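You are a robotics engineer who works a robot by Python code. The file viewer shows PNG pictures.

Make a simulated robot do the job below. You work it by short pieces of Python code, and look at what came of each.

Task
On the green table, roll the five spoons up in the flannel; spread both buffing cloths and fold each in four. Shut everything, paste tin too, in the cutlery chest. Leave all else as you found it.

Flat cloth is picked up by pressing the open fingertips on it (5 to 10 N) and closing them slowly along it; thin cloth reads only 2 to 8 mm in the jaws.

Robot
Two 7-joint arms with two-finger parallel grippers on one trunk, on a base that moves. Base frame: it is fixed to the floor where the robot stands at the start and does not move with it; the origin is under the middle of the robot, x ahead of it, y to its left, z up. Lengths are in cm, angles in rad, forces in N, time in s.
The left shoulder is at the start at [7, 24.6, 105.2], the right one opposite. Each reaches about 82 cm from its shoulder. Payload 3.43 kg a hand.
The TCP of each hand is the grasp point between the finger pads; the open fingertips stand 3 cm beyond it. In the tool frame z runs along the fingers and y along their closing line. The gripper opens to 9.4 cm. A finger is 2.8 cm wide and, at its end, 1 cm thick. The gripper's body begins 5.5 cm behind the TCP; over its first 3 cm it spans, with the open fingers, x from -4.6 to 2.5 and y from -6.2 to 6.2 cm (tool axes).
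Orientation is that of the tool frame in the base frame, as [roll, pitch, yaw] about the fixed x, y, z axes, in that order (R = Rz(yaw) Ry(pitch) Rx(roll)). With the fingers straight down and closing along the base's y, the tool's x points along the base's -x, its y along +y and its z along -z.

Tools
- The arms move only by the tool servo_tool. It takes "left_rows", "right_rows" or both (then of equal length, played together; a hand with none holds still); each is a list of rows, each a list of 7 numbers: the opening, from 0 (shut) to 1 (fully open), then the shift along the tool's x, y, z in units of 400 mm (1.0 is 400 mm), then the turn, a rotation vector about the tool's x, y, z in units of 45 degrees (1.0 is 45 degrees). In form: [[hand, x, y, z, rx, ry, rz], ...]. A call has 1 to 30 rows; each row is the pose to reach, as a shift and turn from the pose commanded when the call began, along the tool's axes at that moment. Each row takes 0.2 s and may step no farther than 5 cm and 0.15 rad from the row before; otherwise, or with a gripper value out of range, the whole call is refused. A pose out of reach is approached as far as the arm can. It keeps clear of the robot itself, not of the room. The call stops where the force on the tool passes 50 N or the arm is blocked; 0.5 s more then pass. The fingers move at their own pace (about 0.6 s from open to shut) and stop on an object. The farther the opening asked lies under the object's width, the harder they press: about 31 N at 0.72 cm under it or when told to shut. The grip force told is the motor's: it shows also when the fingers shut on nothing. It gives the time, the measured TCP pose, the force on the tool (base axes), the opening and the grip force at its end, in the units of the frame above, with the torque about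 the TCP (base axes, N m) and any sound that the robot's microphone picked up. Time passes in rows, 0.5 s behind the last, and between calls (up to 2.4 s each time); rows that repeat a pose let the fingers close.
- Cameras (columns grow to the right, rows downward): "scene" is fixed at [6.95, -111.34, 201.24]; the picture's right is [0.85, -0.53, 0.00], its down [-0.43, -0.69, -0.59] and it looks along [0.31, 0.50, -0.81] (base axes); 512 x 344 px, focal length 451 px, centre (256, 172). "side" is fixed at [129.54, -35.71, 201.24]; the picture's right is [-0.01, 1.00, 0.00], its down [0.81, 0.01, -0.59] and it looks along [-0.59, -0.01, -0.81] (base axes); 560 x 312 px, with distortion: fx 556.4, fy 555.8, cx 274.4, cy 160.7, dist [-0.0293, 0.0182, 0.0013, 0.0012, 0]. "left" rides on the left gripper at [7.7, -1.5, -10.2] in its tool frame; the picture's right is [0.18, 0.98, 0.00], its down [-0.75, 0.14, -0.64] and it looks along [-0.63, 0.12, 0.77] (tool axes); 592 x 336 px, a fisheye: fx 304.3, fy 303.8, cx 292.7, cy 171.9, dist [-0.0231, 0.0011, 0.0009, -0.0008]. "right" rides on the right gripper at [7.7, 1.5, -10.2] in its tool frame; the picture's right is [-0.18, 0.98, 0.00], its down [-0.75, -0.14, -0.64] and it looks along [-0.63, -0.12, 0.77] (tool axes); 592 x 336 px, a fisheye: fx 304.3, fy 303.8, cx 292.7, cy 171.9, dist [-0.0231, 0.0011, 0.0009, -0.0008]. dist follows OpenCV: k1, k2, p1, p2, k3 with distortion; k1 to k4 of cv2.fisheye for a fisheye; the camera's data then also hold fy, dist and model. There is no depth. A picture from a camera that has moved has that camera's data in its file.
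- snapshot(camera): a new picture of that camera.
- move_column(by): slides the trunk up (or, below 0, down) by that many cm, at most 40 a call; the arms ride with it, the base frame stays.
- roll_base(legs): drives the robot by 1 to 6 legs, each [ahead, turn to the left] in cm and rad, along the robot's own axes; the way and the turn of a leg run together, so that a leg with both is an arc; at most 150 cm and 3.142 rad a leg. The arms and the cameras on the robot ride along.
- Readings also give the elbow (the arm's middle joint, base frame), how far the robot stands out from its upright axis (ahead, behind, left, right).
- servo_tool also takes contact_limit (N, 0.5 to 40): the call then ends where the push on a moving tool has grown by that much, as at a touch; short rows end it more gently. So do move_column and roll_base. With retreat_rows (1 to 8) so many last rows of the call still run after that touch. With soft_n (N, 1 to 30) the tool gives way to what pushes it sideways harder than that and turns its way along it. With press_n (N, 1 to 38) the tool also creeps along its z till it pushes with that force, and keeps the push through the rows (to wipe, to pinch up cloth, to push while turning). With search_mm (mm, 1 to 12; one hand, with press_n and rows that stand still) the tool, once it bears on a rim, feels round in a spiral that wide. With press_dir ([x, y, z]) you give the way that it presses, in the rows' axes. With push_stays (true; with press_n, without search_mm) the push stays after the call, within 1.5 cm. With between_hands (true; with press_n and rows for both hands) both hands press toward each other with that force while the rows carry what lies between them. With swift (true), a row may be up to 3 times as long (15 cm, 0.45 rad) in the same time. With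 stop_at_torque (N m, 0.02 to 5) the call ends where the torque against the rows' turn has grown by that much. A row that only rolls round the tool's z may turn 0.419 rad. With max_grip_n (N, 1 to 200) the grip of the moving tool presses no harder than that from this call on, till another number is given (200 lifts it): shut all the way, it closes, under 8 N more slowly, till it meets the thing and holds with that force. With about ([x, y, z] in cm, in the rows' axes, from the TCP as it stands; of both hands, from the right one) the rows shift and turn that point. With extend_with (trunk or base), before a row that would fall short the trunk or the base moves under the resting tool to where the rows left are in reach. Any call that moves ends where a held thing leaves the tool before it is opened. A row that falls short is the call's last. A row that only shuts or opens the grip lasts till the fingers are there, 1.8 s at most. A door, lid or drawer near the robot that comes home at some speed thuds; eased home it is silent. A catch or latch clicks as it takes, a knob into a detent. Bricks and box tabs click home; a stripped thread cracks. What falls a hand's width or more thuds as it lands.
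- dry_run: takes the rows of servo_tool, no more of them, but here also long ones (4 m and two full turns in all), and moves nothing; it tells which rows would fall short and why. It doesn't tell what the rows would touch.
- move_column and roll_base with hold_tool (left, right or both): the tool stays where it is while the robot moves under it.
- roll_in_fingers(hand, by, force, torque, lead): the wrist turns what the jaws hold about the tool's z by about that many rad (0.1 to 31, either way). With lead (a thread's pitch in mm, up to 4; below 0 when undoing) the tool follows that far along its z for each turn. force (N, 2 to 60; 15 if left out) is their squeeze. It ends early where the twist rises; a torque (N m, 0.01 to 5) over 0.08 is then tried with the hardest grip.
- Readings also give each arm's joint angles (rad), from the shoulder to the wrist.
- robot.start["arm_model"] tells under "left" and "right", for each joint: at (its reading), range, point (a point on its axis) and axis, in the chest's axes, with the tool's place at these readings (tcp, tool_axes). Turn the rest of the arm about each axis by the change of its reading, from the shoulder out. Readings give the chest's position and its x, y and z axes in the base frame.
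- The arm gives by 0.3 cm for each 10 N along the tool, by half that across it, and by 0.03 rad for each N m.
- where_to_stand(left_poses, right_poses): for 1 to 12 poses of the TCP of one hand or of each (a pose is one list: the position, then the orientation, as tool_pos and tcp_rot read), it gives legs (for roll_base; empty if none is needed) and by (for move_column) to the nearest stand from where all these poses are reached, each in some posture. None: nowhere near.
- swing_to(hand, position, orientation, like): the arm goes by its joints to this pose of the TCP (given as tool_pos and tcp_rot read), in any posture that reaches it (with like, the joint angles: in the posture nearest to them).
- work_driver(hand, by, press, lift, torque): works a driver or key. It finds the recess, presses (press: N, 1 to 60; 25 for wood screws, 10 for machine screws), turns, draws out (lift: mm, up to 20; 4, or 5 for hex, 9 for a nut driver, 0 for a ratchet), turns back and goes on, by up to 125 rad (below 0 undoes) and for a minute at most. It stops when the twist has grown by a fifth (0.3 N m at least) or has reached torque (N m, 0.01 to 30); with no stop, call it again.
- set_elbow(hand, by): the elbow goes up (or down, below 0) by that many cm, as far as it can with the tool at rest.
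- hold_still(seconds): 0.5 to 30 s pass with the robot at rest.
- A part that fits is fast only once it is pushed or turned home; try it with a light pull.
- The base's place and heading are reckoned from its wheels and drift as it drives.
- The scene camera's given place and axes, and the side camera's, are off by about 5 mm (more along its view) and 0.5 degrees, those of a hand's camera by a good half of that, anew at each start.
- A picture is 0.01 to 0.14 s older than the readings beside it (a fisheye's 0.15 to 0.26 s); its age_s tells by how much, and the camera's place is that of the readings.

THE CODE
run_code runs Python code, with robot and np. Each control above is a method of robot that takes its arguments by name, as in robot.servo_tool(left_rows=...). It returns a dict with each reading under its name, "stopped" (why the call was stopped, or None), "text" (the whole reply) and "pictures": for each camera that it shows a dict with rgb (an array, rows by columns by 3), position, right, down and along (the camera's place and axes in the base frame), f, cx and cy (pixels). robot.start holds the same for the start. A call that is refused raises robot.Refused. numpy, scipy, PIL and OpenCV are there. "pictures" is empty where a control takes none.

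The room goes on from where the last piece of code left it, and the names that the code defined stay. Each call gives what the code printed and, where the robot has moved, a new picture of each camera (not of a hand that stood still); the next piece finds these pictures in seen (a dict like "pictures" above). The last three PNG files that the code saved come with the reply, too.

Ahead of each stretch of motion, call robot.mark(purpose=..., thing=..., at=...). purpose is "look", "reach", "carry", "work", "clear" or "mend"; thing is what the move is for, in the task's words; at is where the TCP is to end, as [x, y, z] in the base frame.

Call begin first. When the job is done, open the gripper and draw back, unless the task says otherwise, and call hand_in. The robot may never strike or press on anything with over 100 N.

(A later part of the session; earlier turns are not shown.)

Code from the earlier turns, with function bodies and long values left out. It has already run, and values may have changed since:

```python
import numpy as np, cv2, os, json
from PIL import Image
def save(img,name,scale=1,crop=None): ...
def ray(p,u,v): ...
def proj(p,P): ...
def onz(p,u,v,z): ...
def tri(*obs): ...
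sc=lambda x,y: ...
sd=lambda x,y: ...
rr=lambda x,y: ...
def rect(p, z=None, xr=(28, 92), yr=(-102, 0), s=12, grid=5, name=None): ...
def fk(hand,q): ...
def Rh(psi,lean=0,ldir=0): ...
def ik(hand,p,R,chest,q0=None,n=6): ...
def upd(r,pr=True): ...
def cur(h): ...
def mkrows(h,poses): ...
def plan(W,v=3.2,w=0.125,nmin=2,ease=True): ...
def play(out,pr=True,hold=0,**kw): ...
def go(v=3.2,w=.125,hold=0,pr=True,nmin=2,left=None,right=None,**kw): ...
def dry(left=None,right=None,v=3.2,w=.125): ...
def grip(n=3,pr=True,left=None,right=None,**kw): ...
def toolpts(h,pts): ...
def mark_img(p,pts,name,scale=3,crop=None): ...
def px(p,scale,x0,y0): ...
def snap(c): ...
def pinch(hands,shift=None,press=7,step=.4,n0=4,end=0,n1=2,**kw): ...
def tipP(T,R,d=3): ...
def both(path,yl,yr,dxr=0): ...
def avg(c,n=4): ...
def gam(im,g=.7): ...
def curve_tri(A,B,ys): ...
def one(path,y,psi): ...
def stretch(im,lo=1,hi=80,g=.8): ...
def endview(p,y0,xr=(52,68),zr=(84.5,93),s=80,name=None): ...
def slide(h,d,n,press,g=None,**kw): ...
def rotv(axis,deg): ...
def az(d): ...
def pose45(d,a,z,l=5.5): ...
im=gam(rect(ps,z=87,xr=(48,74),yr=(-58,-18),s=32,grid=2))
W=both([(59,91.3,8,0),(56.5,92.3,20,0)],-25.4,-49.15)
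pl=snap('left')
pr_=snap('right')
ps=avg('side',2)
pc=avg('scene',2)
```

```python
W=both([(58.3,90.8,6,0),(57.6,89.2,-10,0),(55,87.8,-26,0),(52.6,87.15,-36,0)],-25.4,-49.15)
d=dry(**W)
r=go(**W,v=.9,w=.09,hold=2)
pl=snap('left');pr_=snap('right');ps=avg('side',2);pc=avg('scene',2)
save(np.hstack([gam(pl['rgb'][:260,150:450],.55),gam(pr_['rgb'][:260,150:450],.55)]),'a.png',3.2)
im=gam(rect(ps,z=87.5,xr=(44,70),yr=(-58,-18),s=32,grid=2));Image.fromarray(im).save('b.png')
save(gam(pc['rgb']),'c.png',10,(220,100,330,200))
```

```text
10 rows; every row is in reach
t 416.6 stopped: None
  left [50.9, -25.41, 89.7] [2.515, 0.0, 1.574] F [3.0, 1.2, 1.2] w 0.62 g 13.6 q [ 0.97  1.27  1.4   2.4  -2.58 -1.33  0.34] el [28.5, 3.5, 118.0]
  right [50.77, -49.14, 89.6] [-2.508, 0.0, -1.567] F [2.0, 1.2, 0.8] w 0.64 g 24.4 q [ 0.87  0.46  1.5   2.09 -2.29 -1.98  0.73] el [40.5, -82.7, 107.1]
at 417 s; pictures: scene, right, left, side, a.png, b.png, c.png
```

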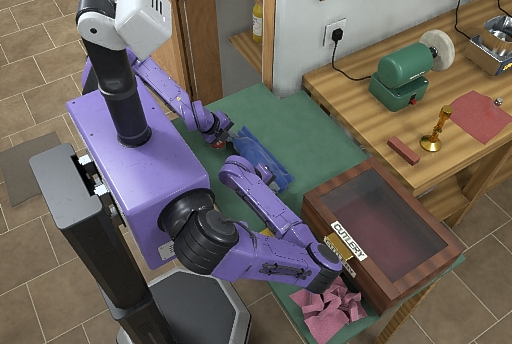

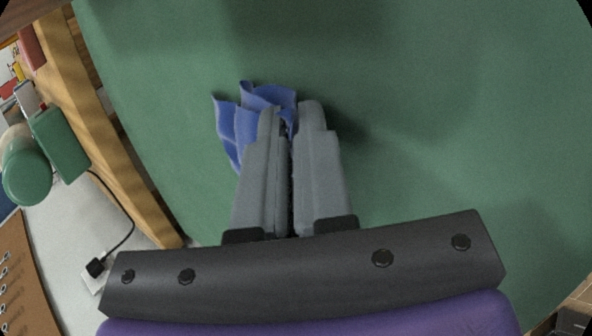

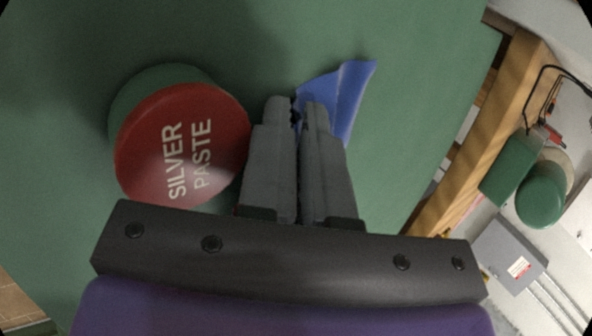

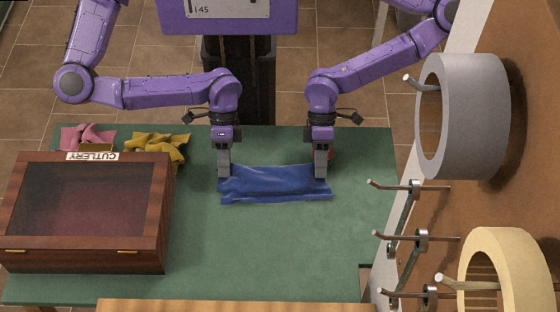

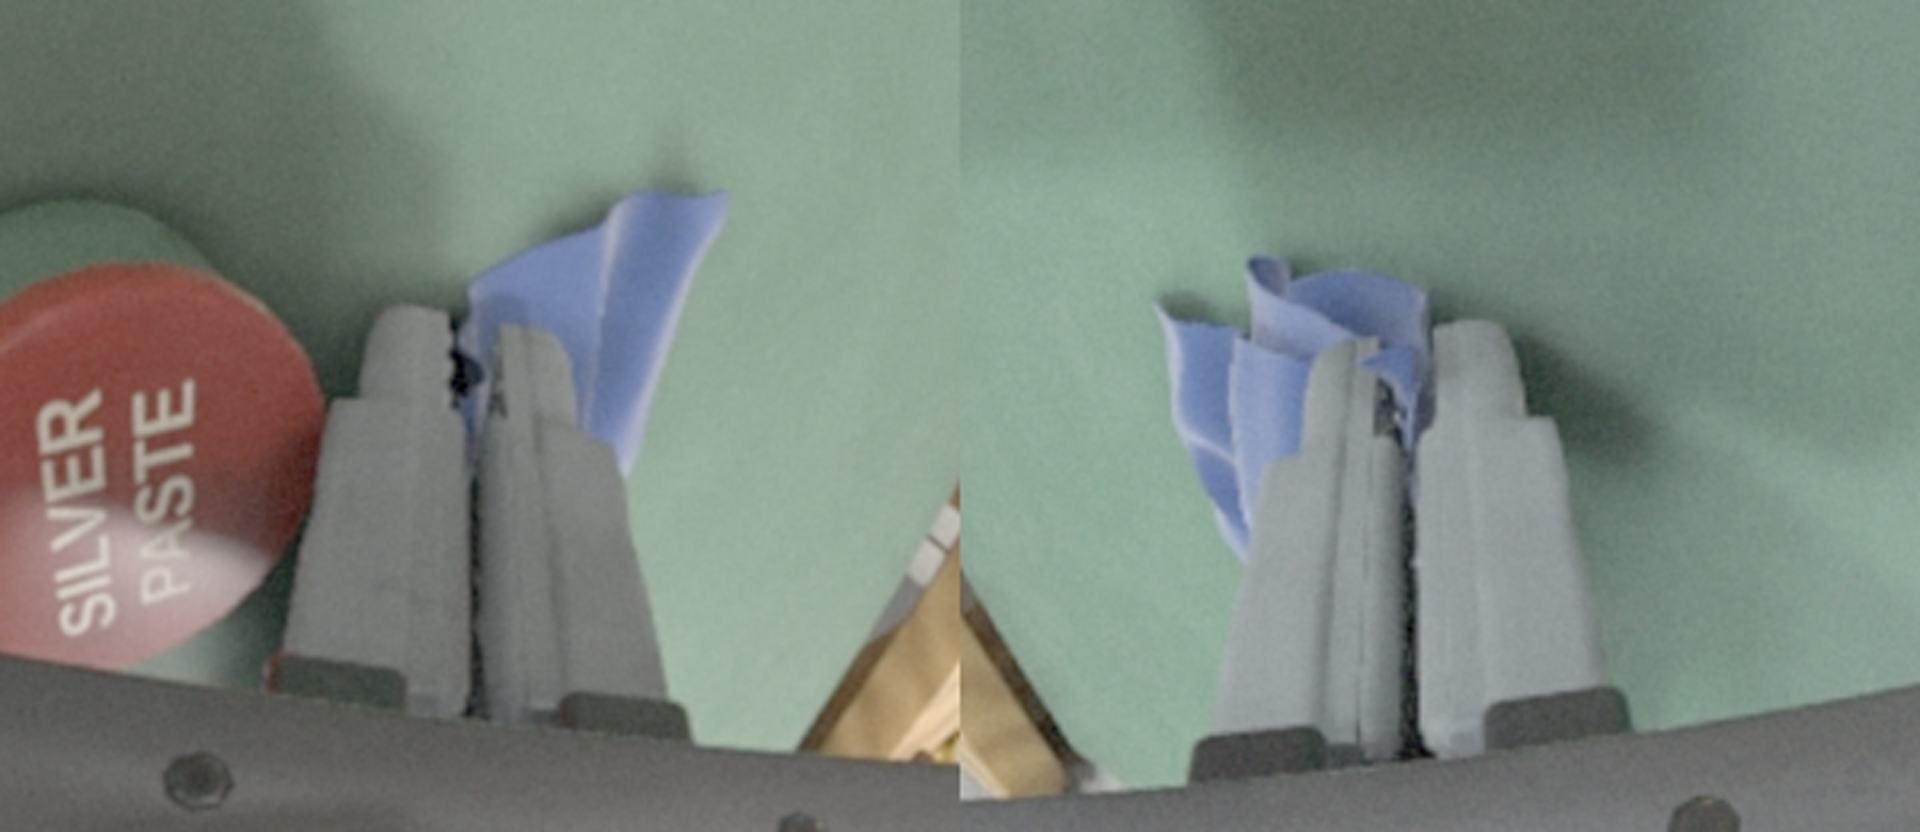

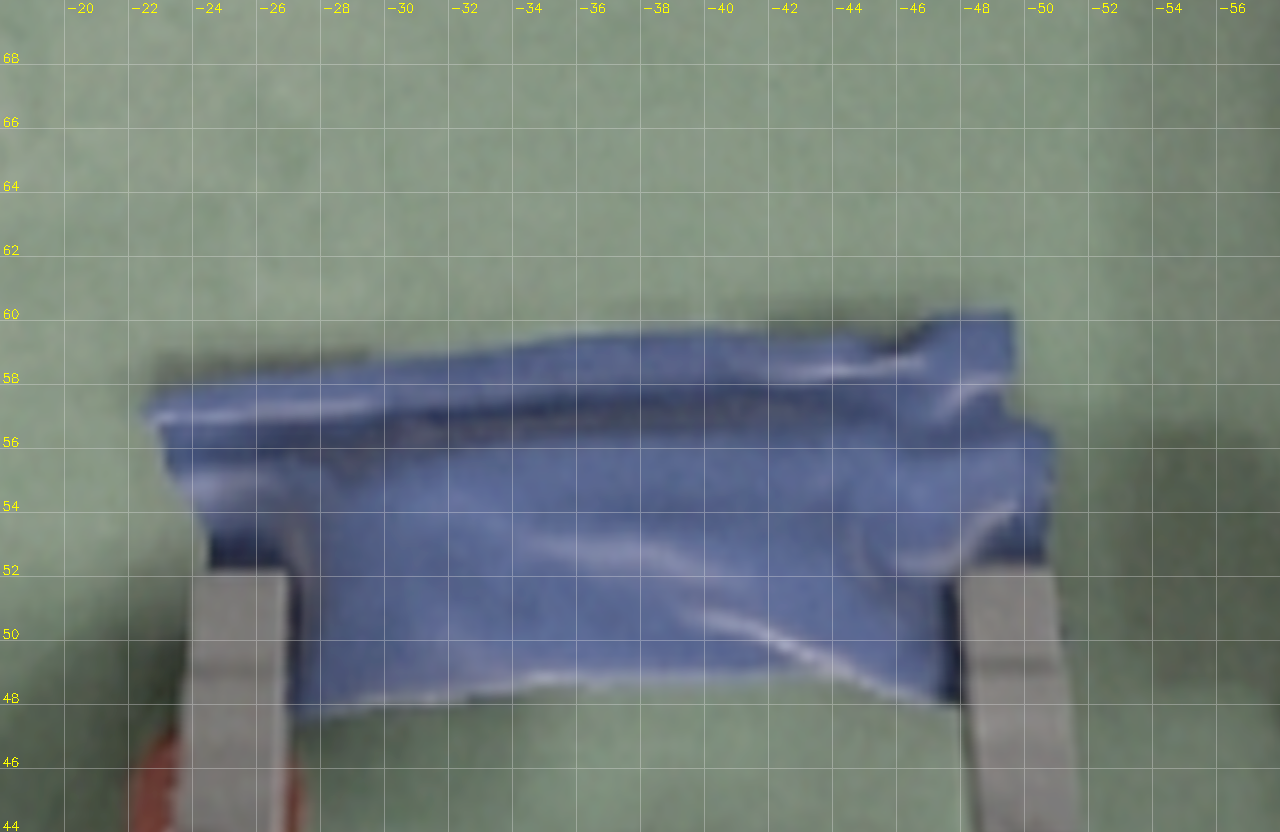

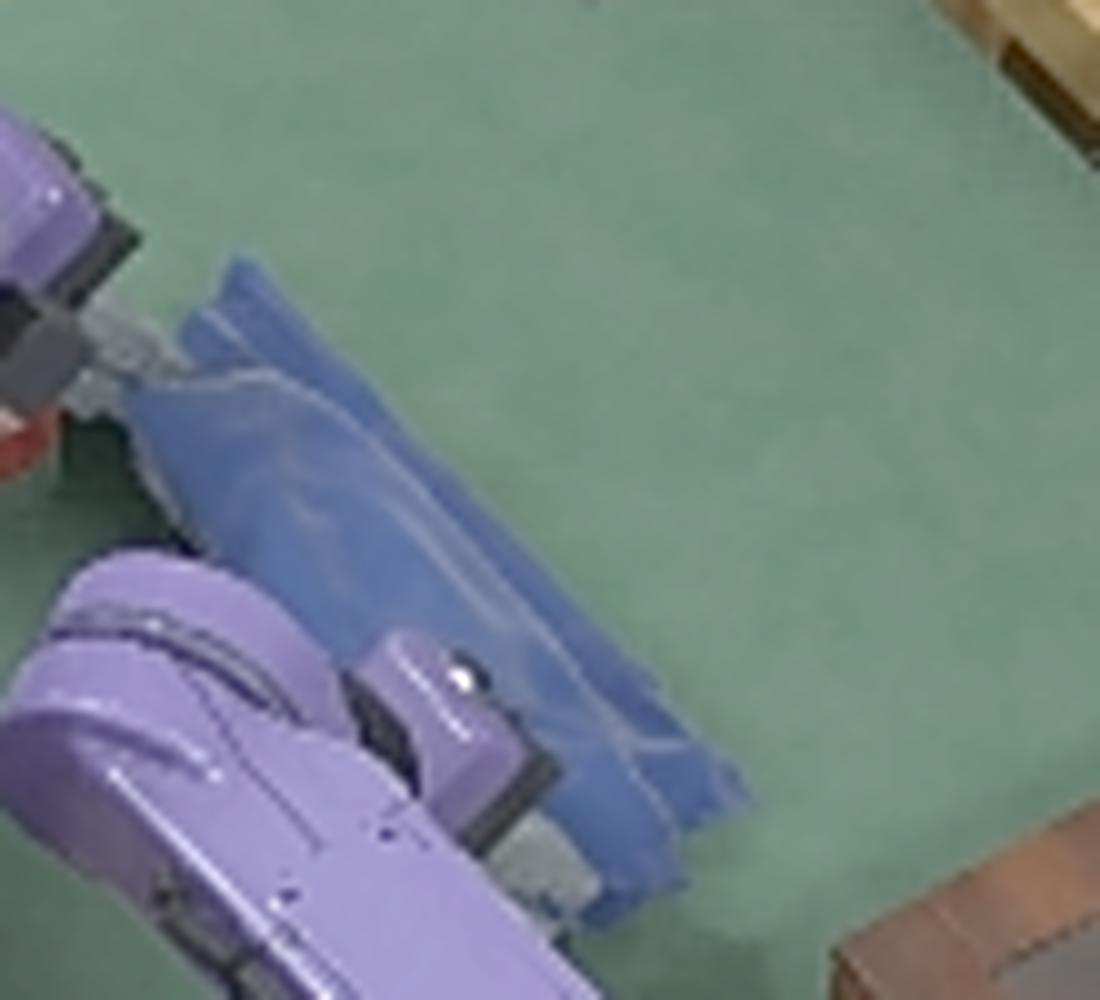

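```python
r=go(**both([(53.3,87.3,-34,0)],-25.4,-49.15),v=.7,pr=False)
grip(3,left=1.7,right=1.7,pr=False)
A=Rh(90,-30);B=Rh(270,-30);A2=Rh(90,-12);B2=Rh(270,-12)
WL=[(tipP([53.5,-22.6,88.0],A),A,1.8),(tipP([53.3,-22.6,91.5],A2),A2,3.0),([53.2,-26.5,96.2],Rh(90),7.0),([53.2,-30.5,95.2],Rh(90),9.3)]
WR=[(tipP([53.5,-51.6,88.0],B),B,1.8),(tipP([53.3,-51.6,91.5],B2),B2,3.0),([53.2,-47.5,96.2],Rh(270),7.0),([53.2,-43.2,95.2],Rh(270),9.3)]
d=dry(left=WL,right=WR)
r=go(left=WL,right=WR,v=2.0,hold=1)
pl=snap('left');pr_=snap('right');ps=avg('side',2);pc=avg('scene',2)
a=rect(pl,z=87.5,xr=(44,64),yr=(-39,-21),s=40,grid=1);b=rect(pr_,z=87.5,xr=(44,64),yr=(-53,-35),s=40,grid=1)
Image.fromarray(gam(np.hstack([a,b]))).save('a.png')
im=gam(rect(ps,z=87.5,xr=(42,68),yr=(-58,-18),s=32,grid=2));Image.fromarray(im).save('b.png')
```

```text
8 rows; every row is in reach
t 426.1 stopped: None
  left [53.21, -30.47, 95.22] [-3.14, 0.0, 1.571] F [-0.3, 0.0, -0.7] w 9.32 g 0.0 q [ 1.29  0.96  1.54  2.11 -1.31 -1.72  0.12] el [37.6, -1.2, 119.6]
  right [53.15, -43.18, 95.19] [3.136, 0.0, -1.569] F [0.1, 0.4, 0.5] w 9.34 g 0.1 q [ 1.08  0.22  1.75  1.7  -1.33 -2.08  0.55] el [45.6, -75.8, 111.7]
at 426 s; pictures: scene, right, left, side, a.png, b.png
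```

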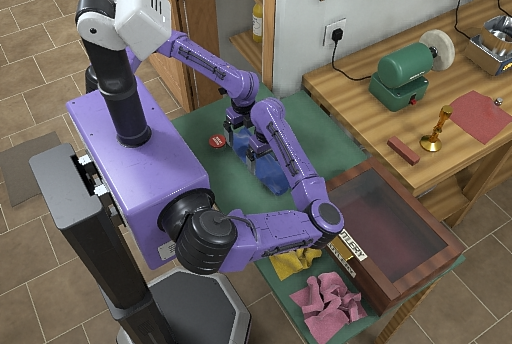

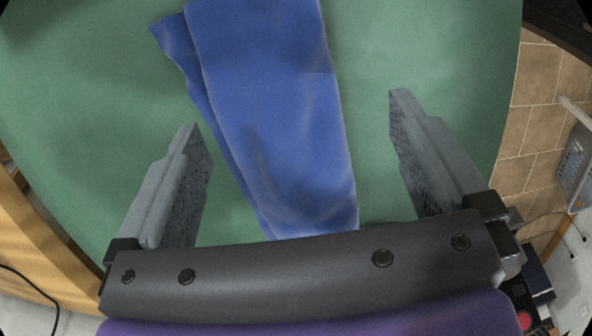

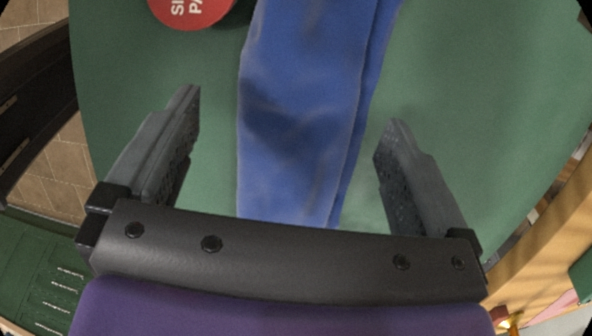

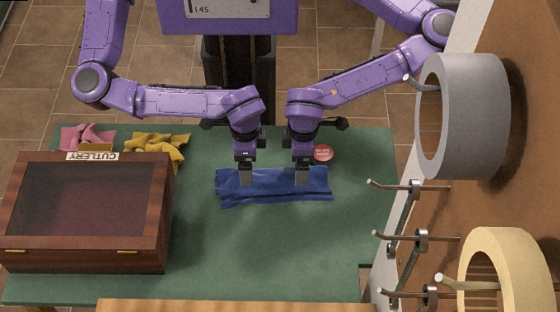

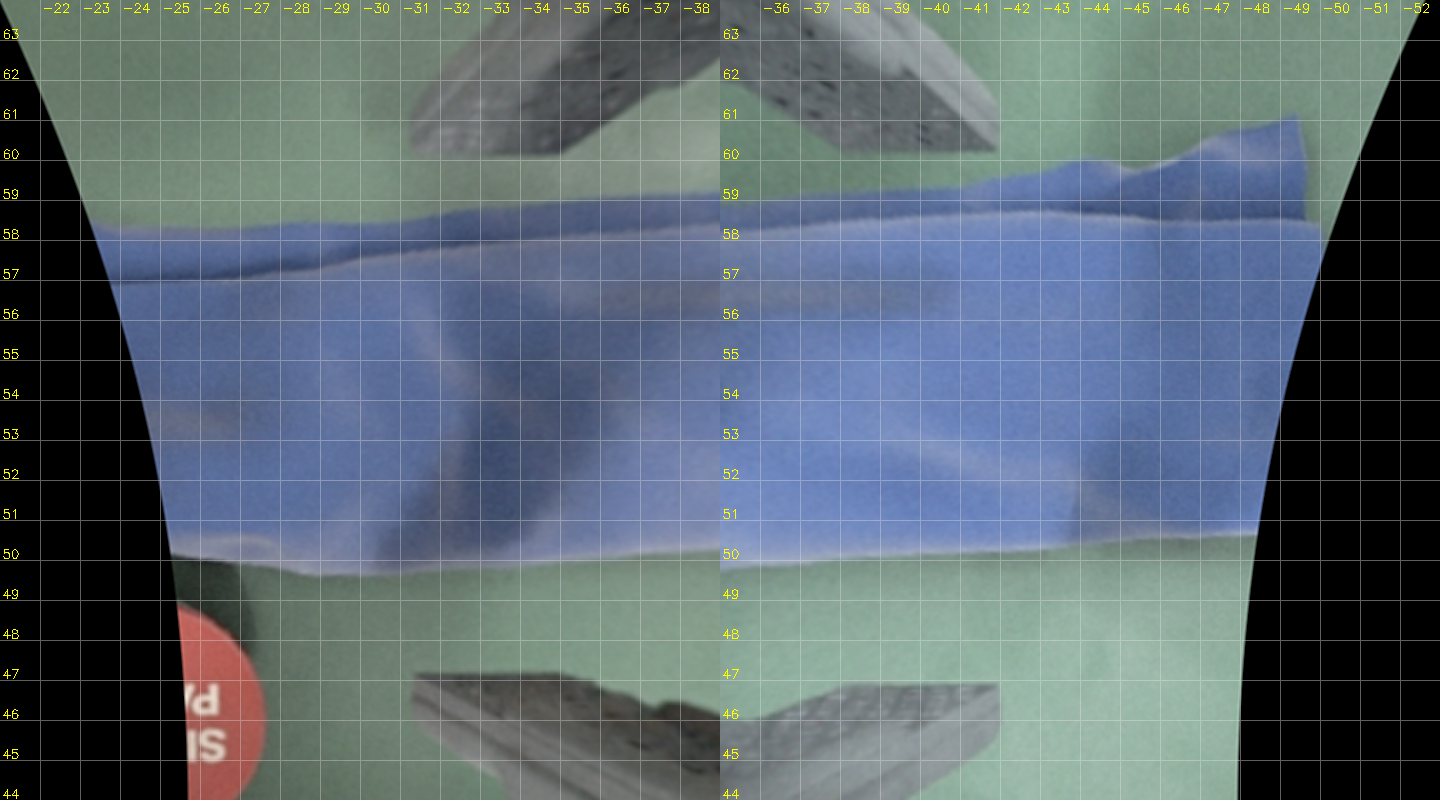

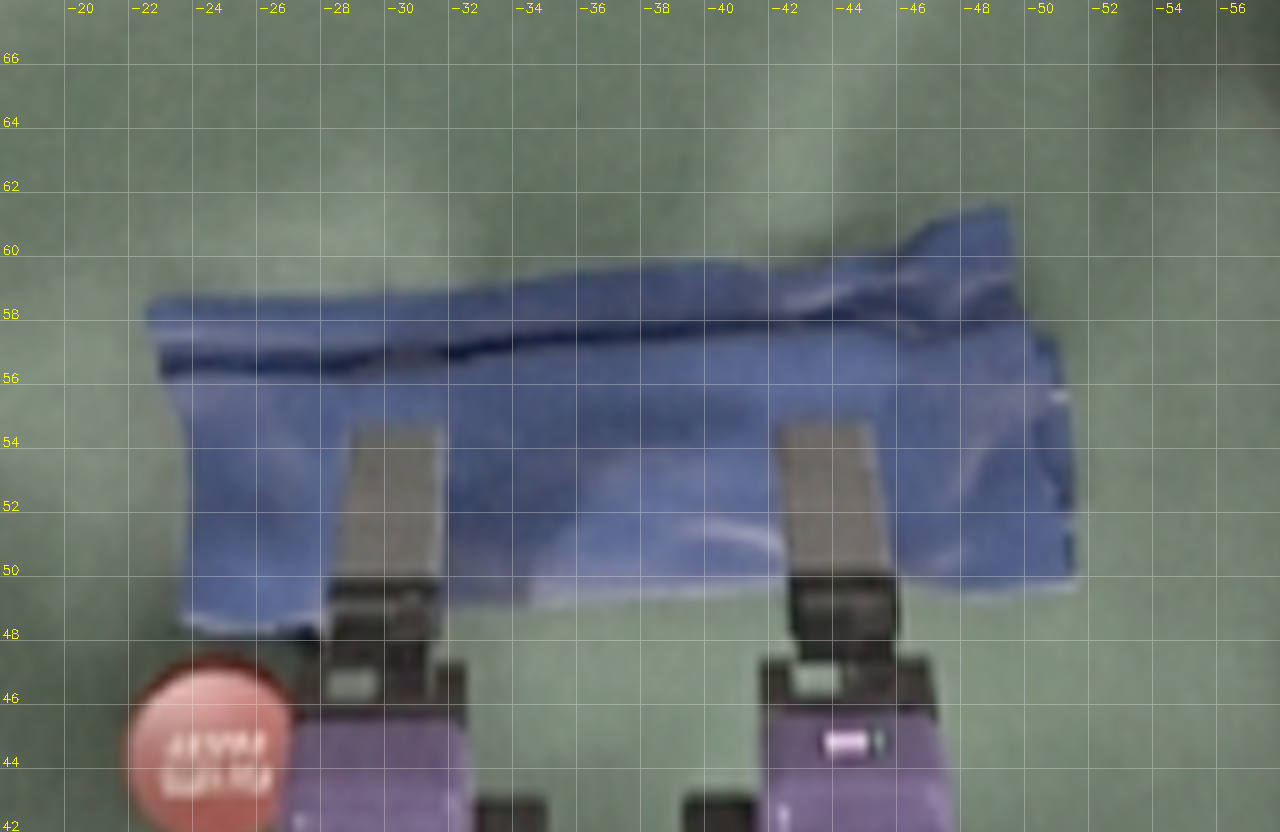

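```python
robot.mark(purpose='work',thing='flannel roll, tightened',at=[57.6,-30.3,89.1])
r=go(left=[([53.2,-30.3,91.5],Rh(90),9.3),([53.15,-30.3,89.45],Rh(90),9.3)],right=[([54.0,-43.4,91.5],Rh(270),9.3),([54.1,-43.4,89.5],Rh(270),9.3)],v=1.3,hold=1,pr=False)
r=go(left=[([55.4,-30.3,89.4],Rh(90),4.8)],right=[([56.35,-43.4,89.45],Rh(270),4.8)],nmin=10,hold=2,max_grip_n=4)
pl=snap('left');pr_=snap('right');ps=avg('side',2)
save(np.hstack([gam(pl['rgb']),gam(pr_['rgb'])]),'a.png',1.6)
im=gam(rect(ps,z=87.5,xr=(42,68),yr=(-58,-18),s=32,grid=2));Image.fromarray(im).save('b.png')
```

```text
t 430.9 stopped: None
  left [55.42, -30.31, 89.38] [3.142, 0.0, 1.573] F [-0.9, 0.0, -0.4] w 5.06 g 0.4 q [ 1.19  0.89  1.51  1.95 -1.46 -1.6   0.01] el [38.5, -2.7, 117.2]
  right [56.36, -43.44, 89.4] [-3.14, 0.0, -1.569] F [-0.5, 0.7, 0.0] w 5.13 g 1.1 q [ 0.99  0.18  1.75  1.51 -1.52 -1.94  0.34] el [44.3, -74.8, 109.3]
at 431 s; pictures: scene, right, left, side, a.png, b.png
```

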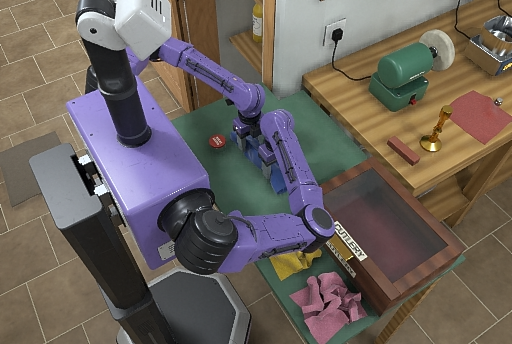

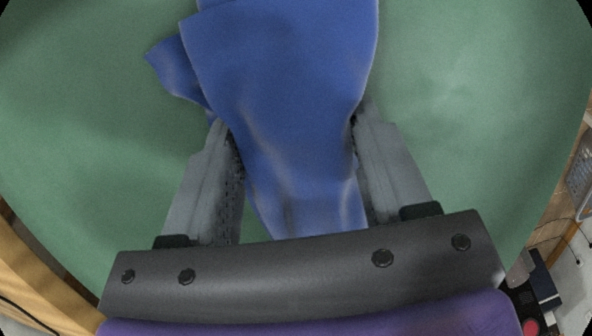

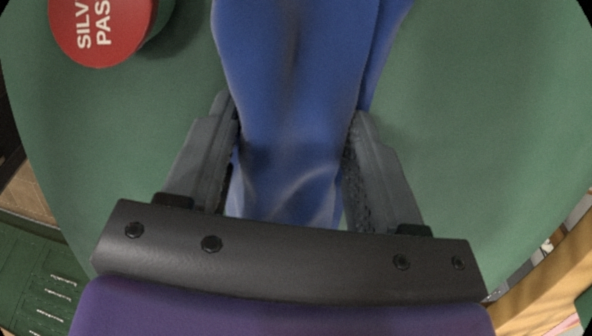

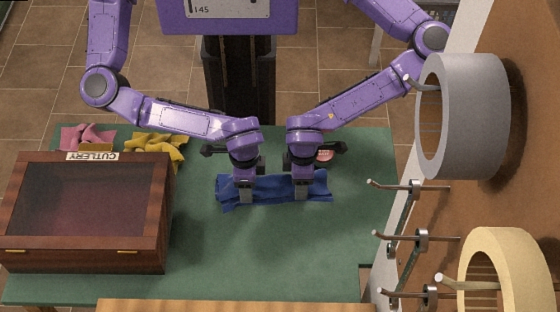

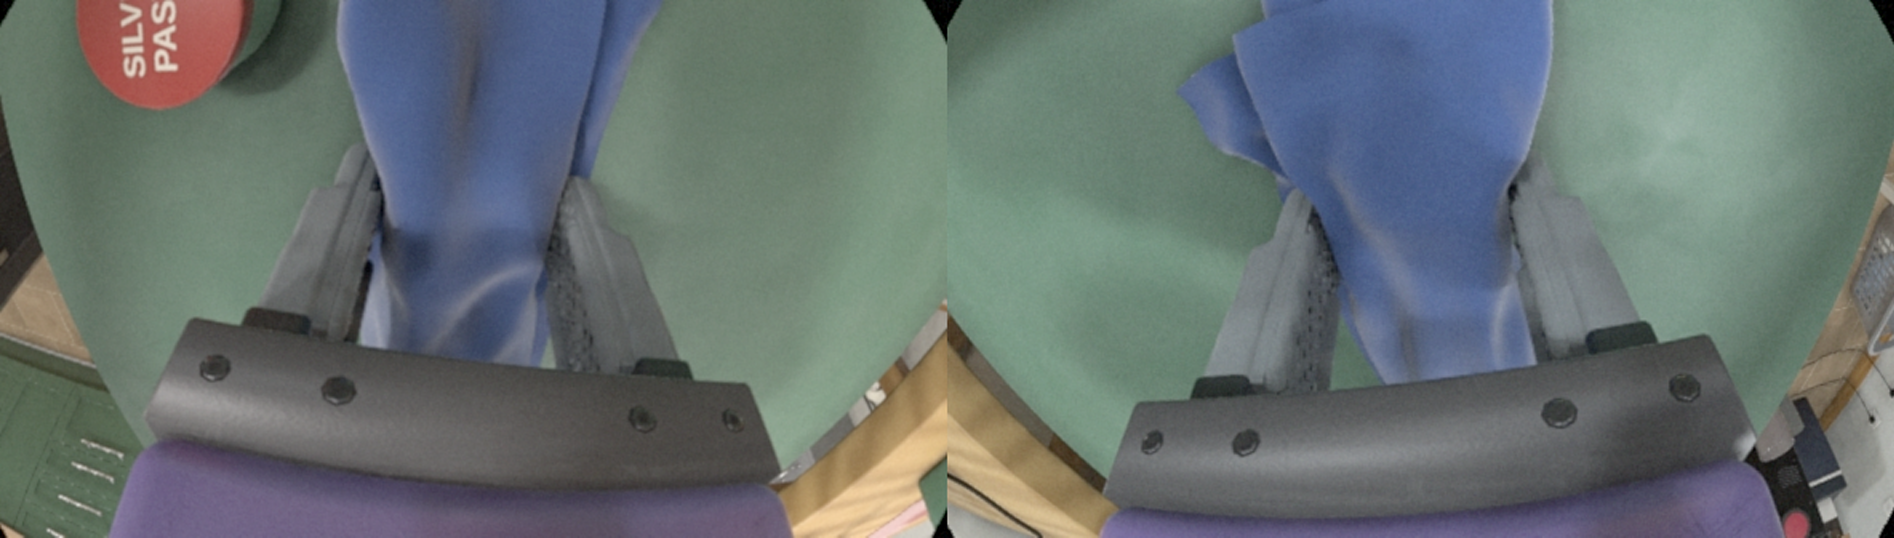

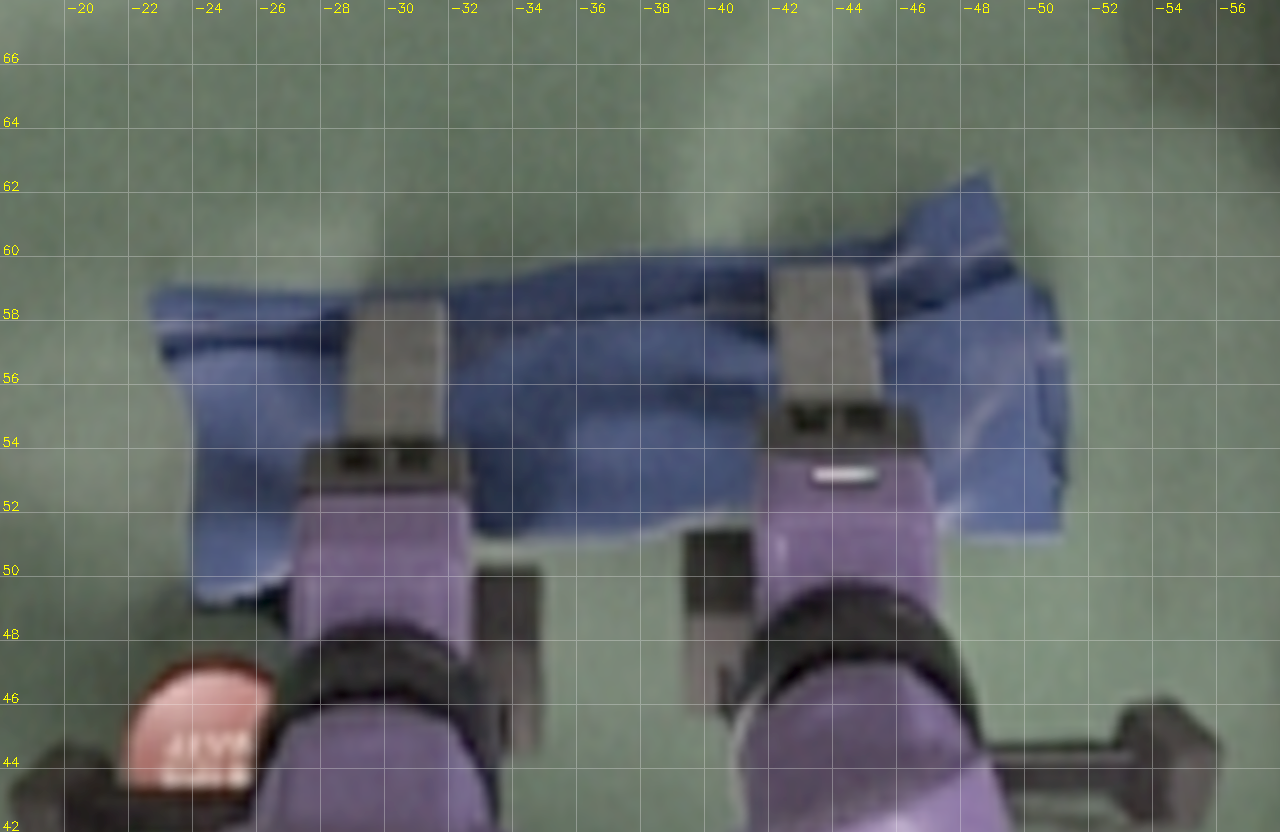

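```python
r=go(left=[([55.45,-30.3,89.3],Rh(90),5.5),([55.5,-30.3,89.08],Rh(90),5.5)],right=[([56.4,-43.4,89.35],Rh(270),5.6),([56.45,-43.4,89.1],Rh(270),5.6)],nmin=4,hold=1)
r=go(left=[([57.4,-30.3,89.06],Rh(90),9.3),([58.2,-30.3,89.06],Rh(90),9.3)],right=[([58.2,-43.4,89.08],Rh(270),9.3),([58.4,-43.4,89.08],Rh(270),9.3)],v=.33,hold=1)
pl=snap('left');pr_=snap('right');ps=avg('side',2)
save(np.hstack([gam(pl['rgb']),gam(pr_['rgb'])]),'a.png',1.6)
im=gam(rect(ps,z=87.5,xr=(42,68),yr=(-58,-18),s=32,grid=2));Image.fromarray(im).save('b.png')
```

```text
t 437.0 stopped: None
  left [55.46, -30.28, 89.12] [3.14, 0.002, 1.573] F [-0.9, 0.0, 0.4] w 5.5 g 0.1 q [ 1.19  0.88  1.51  1.94 -1.46 -1.59  0.01] el [38.5, -2.7, 117.1]
  right [56.4, -43.39, 89.13] [3.14, 0.002, -1.576] F [0.3, 0.5, 1.2] w 5.59 g 0.0 q [ 0.98  0.18  1.75  1.5  -1.52 -1.93  0.33] el [44.3, -74.7, 109.3]
t 439.4 stopped: None
  left [58.21, -30.28, 89.1] [-3.14, 0.002, 1.566] F [-1.3, -0.1, 0.0] w 9.29 g 0.2 q [ 1.19  0.83  1.53  1.84 -1.43 -1.6  -0.06] el [39.5, -3.8, 116.8]
  right [58.42, -43.41, 89.11] [-3.138, 0.002, -1.567] F [-0.4, 0.6, 1.2] w 9.27 g 0.0 q [ 1.01  0.16  1.75  1.43 -1.52 -1.9   0.26] el [44.7, -74.1, 109.8]
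at 439 s; pictures: scene, right, left, side, a.png, b.png
```

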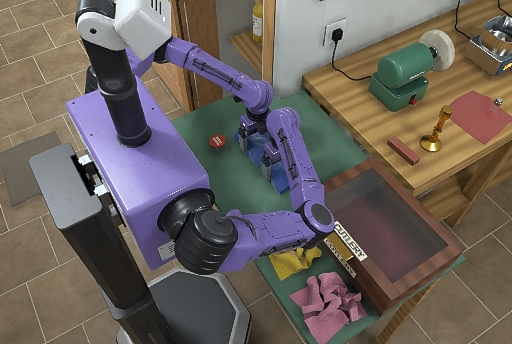

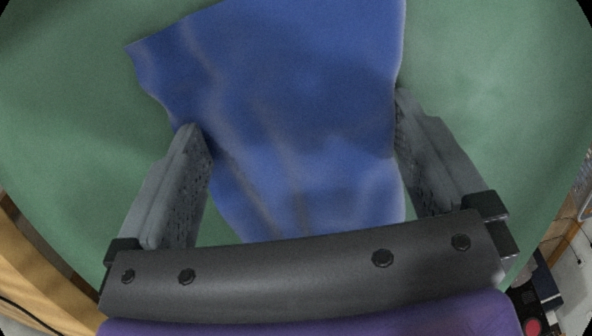

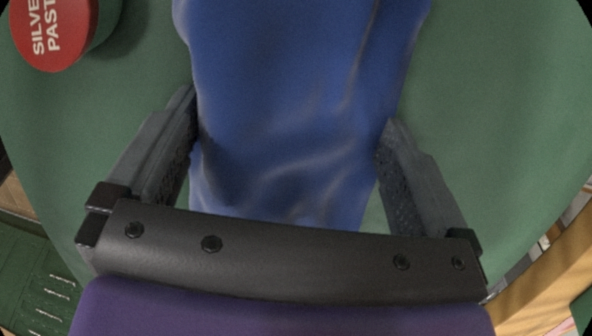

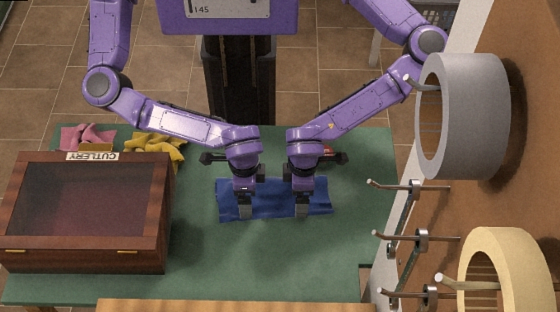

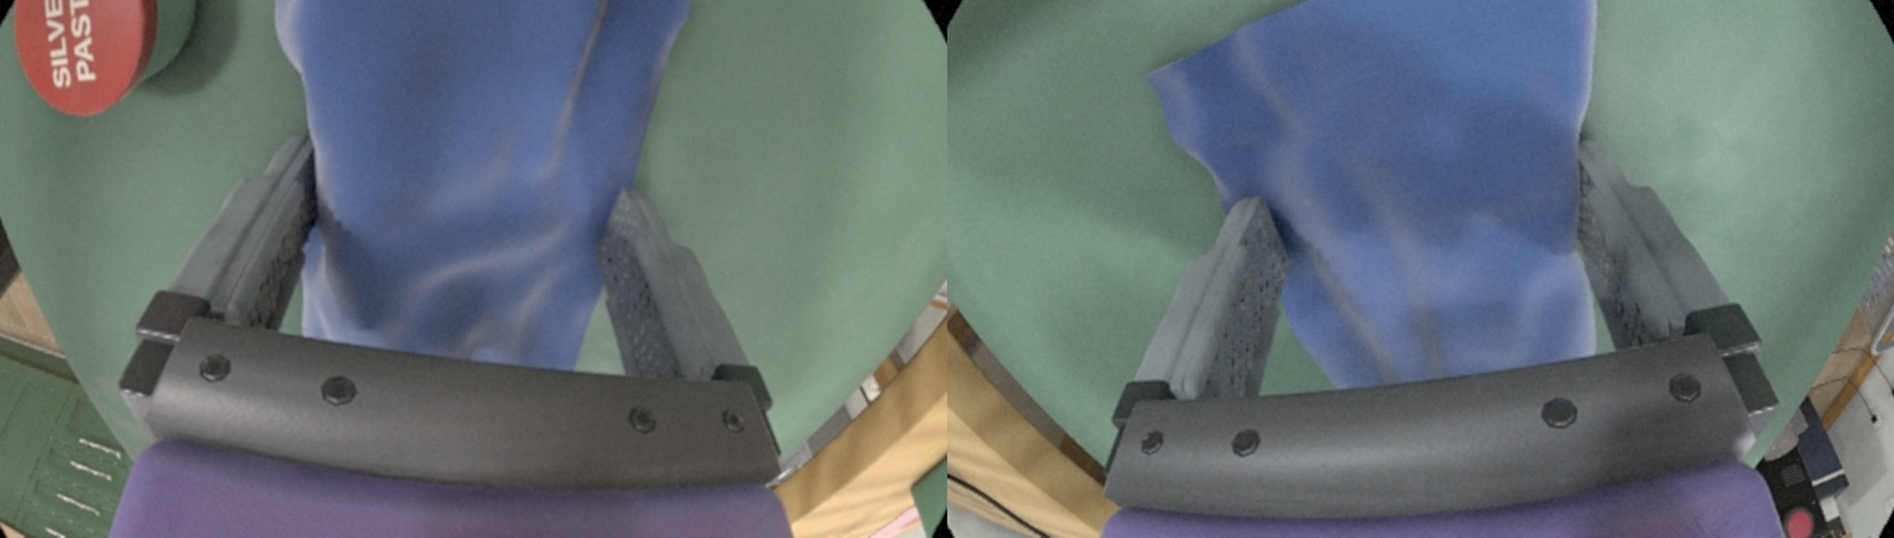

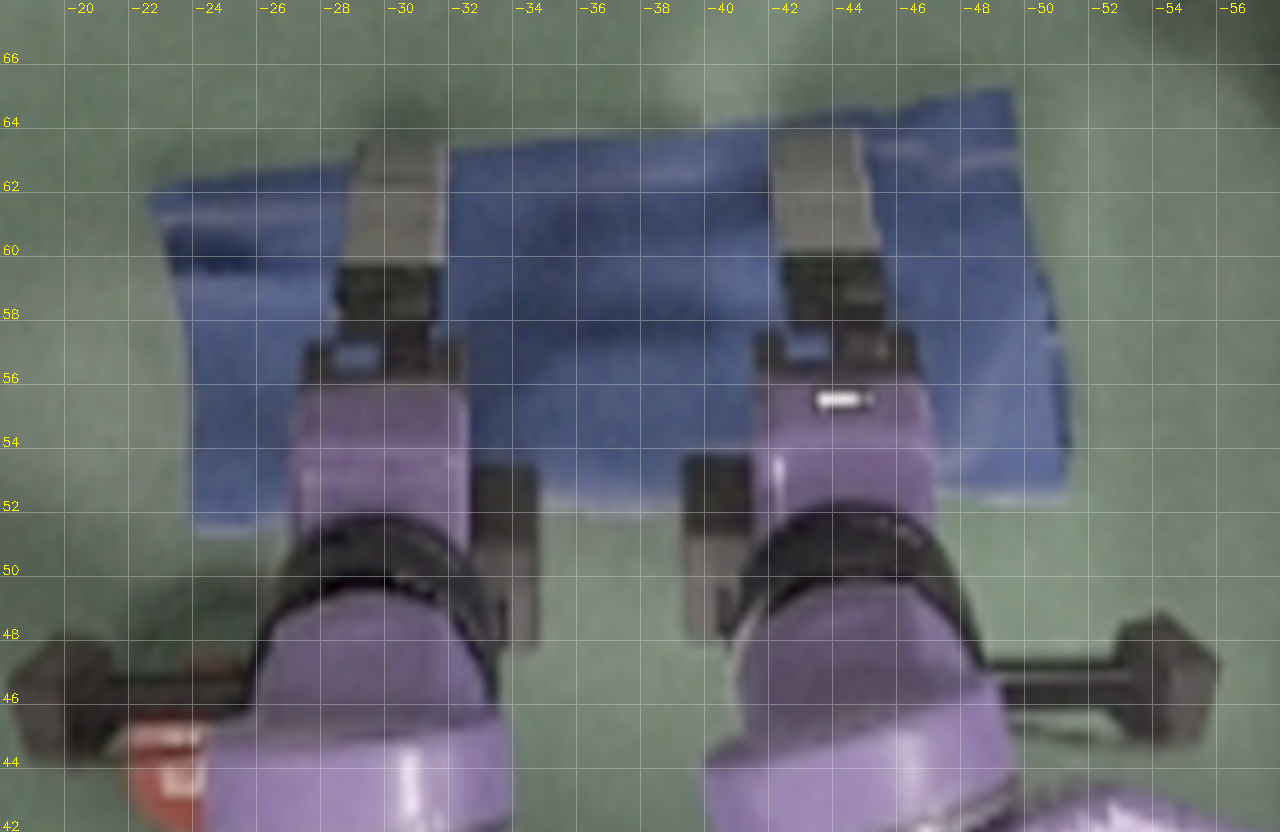

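```python
robot.mark(purpose='work',thing='flannel roll, end tucked under',at=[56.2,-30.3,89.6])
r=go(left=[([58.1,-30.3,89.7],Rh(90),9.2),([56.3,-30.3,89.65],Rh(90),5.5)],right=[([58.3,-43.4,89.7],Rh(270),9.2),([56.5,-43.4,89.7],Rh(270),5.5)],v=.4,hold=0,max_grip_n=6,pr=False)
r=go(left=[([56.2,-30.3,89.6],Rh(90),3.0)],right=[([56.3,-43.4,89.65],Rh(270),3.0)],nmin=6,hold=6,max_grip_n=6)
pl=snap('left');pr_=snap('right');ps=avg('side',2)
save(np.hstack([gam(pl['rgb']),gam(pr_['rgb'])]),'a.png',1.6)
im=gam(rect(ps,z=87.5,xr=(42,68),yr=(-58,-18),s=32,grid=2));Image.fromarray(im).save('b.png')
```

```text
t 445.4 stopped: None
  left [56.19, -30.26, 89.69] [-3.14, 0.005, 1.571] F [0.4, 0.2, 2.7] w 3.52 g 4.1 q [ 1.21  0.88  1.51  1.92 -1.44 -1.59 -0.01] el [38.8, -2.9, 117.4]
  right [56.27, -43.4, 89.8] [-3.141, -0.002, -1.574] F [0.2, 1.1, 2.4] w 4.03 g 5.4 q [ 1.01  0.18  1.74  1.52 -1.5  -1.94  0.35] el [44.6, -74.8, 109.8]
at 445 s; pictures: scene, right, left, side, a.png, b.png
```

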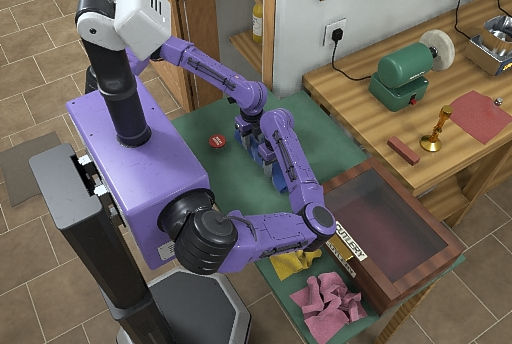

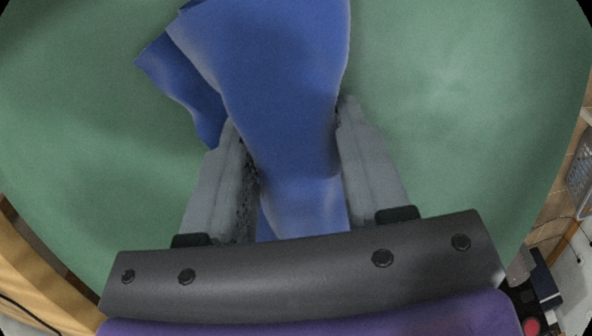

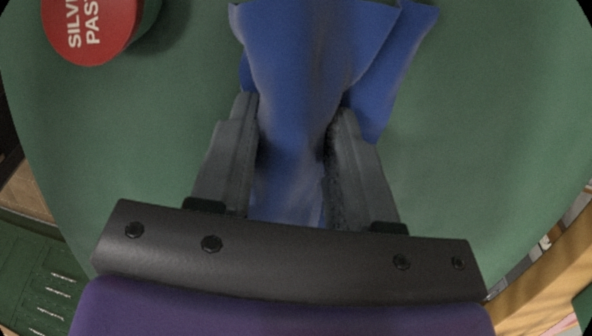

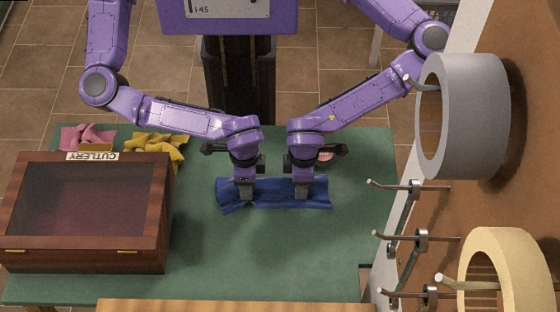

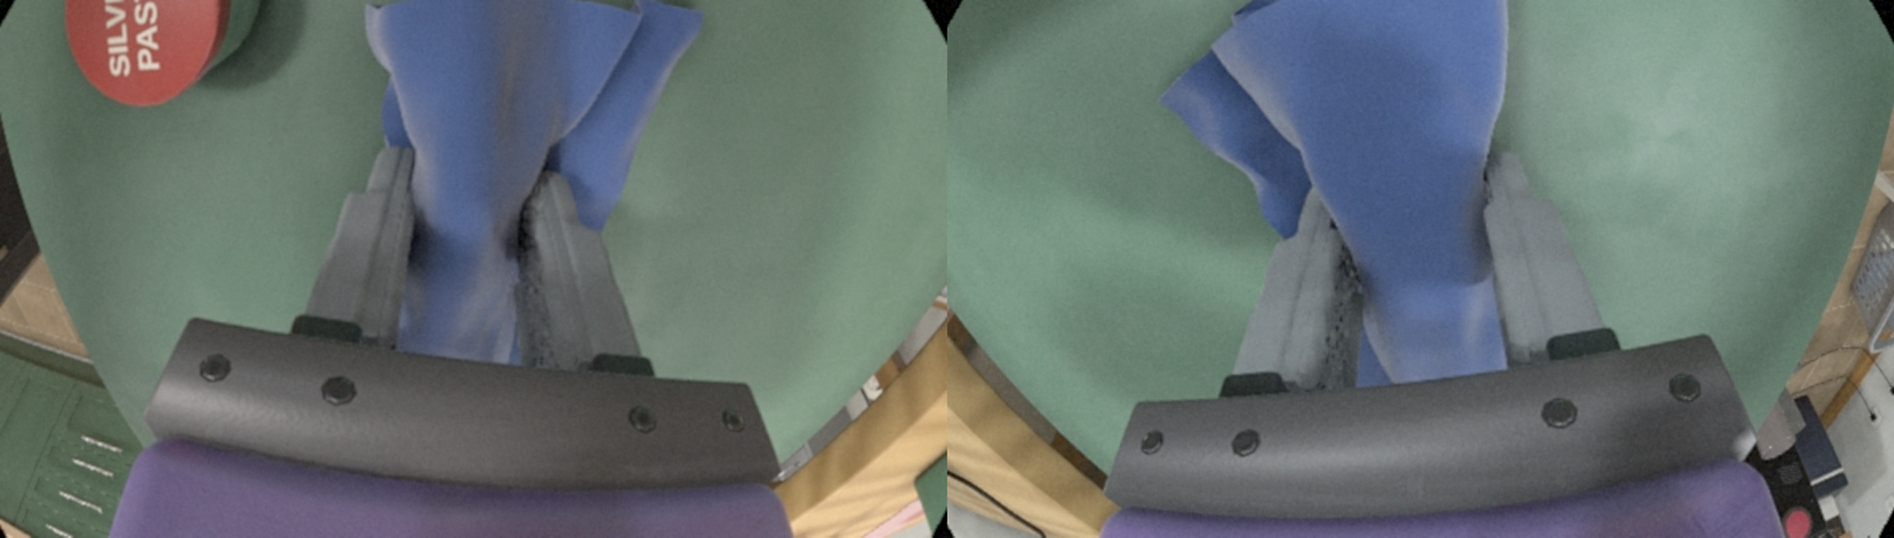

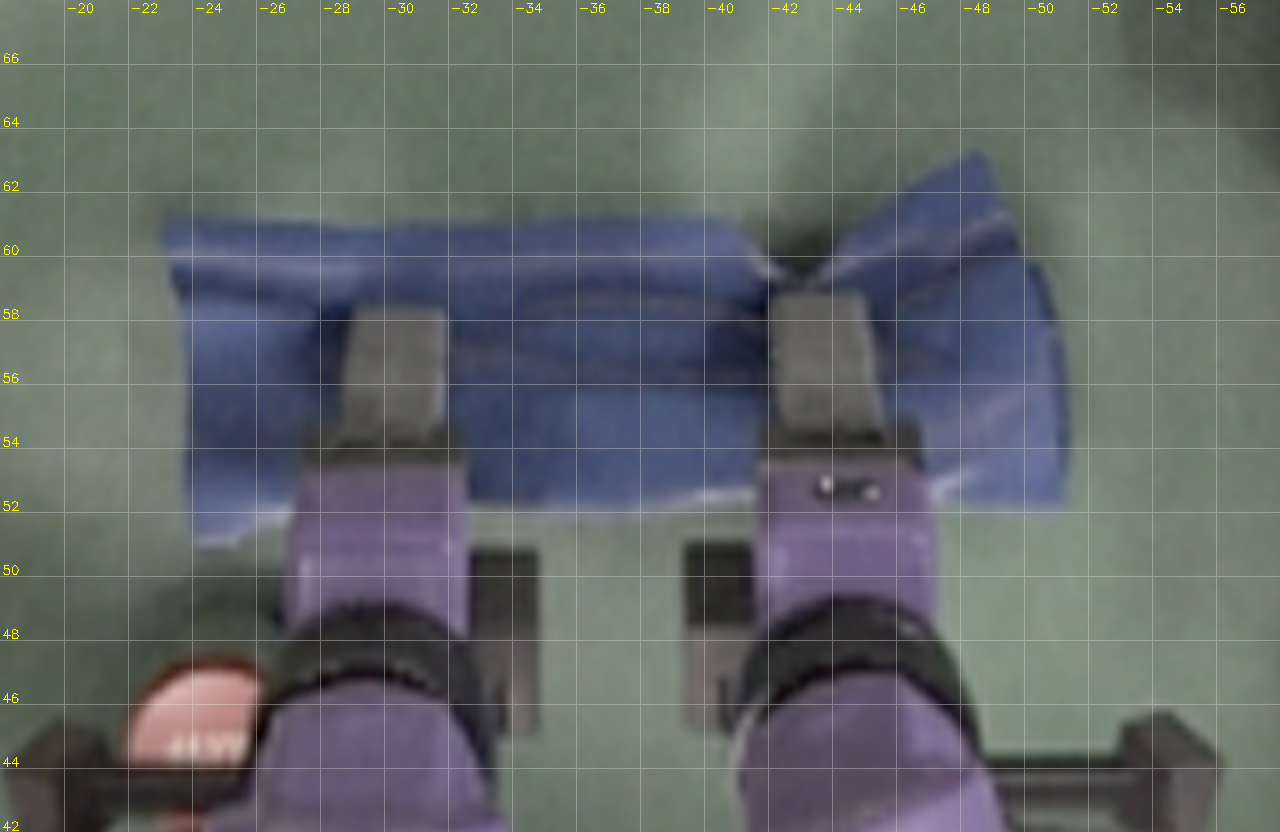

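```python
def rollpose(cx,cz,L,yl,yr,gl=3.0,gr=3.0,d=1.6):
    A=Rh(90,L);B=Rh(270,L)
    return (np.array([cx,yl,cz])-(3-d)*A[:,2],A,gl),(np.array([cx,yr,cz])-(3-d)*B[:,2],B,gr)
def rollpath(P,**k):
    q=[rollpose(*p,**k) for p in P];return dict(left=[a for a,b in q],right=[b for a,b in q])
r=go(**rollpath([(56.2,91.3,0,-30.6,-43.7)]),v=.6,hold=3)
pl=snap('left');pr_=snap('right');ps=avg('side',2);pc=avg('scene',2)
save(np.hstack([gam(pl['rgb']),gam(pr_['rgb'])]),'a.png',1.6)
save(gam(ps['rgb']),'b.png',9,(195,145,355,240))
save(gam(pc['rgb']),'c.png',10,(215,105,325,205))
```

```text
t 446.7 stopped: stopped in row 5 (left hand): the held thing left the tool; the commanded pose is now the measured one
  left [56.18, -30.48, 91.39] [3.138, -0.003, 1.569] F [0.0, 0.2, -0.4] w 2.9 g 0.2 q [ 1.23  0.88  1.52  1.95 -1.4  -1.64  0.02] el [38.9, -2.8, 117.9]
  right [56.22, -43.57, 91.46] [3.142, -0.002, -1.569] F [0.3, 0.6, -0.4] w 2.81 g 0.5 q [ 1.03  0.19  1.75  1.55 -1.45 -1.98  0.38] el [44.9, -75.2, 110.4]
t: 446.7
left_tool_pos: [56.18, -30.48, 91.39]
left_tcp_rot: [3.138, -0.003, 1.569]
left_contact_force: [0.0, 0.2, -0.4]
left_wrist_torque: [-0.04, 0.01, -0.01]
left_gripper_width: 2.9
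left_grip_force: 0.2
left_joint angles: [1.234, 0.883, 1.525, 1.953, -1.4, -1.642, 0.024]
left_elbow: [38.9, -2.8, 117.9]
right_tool_pos: [56.22, -43.57, 91.46]
right_tcp_rot: [3.142, -0.002, -1.569]
right_contact_f
at 447 s; pictures: scene, right, left, side, a.png, b.png, c.png
```

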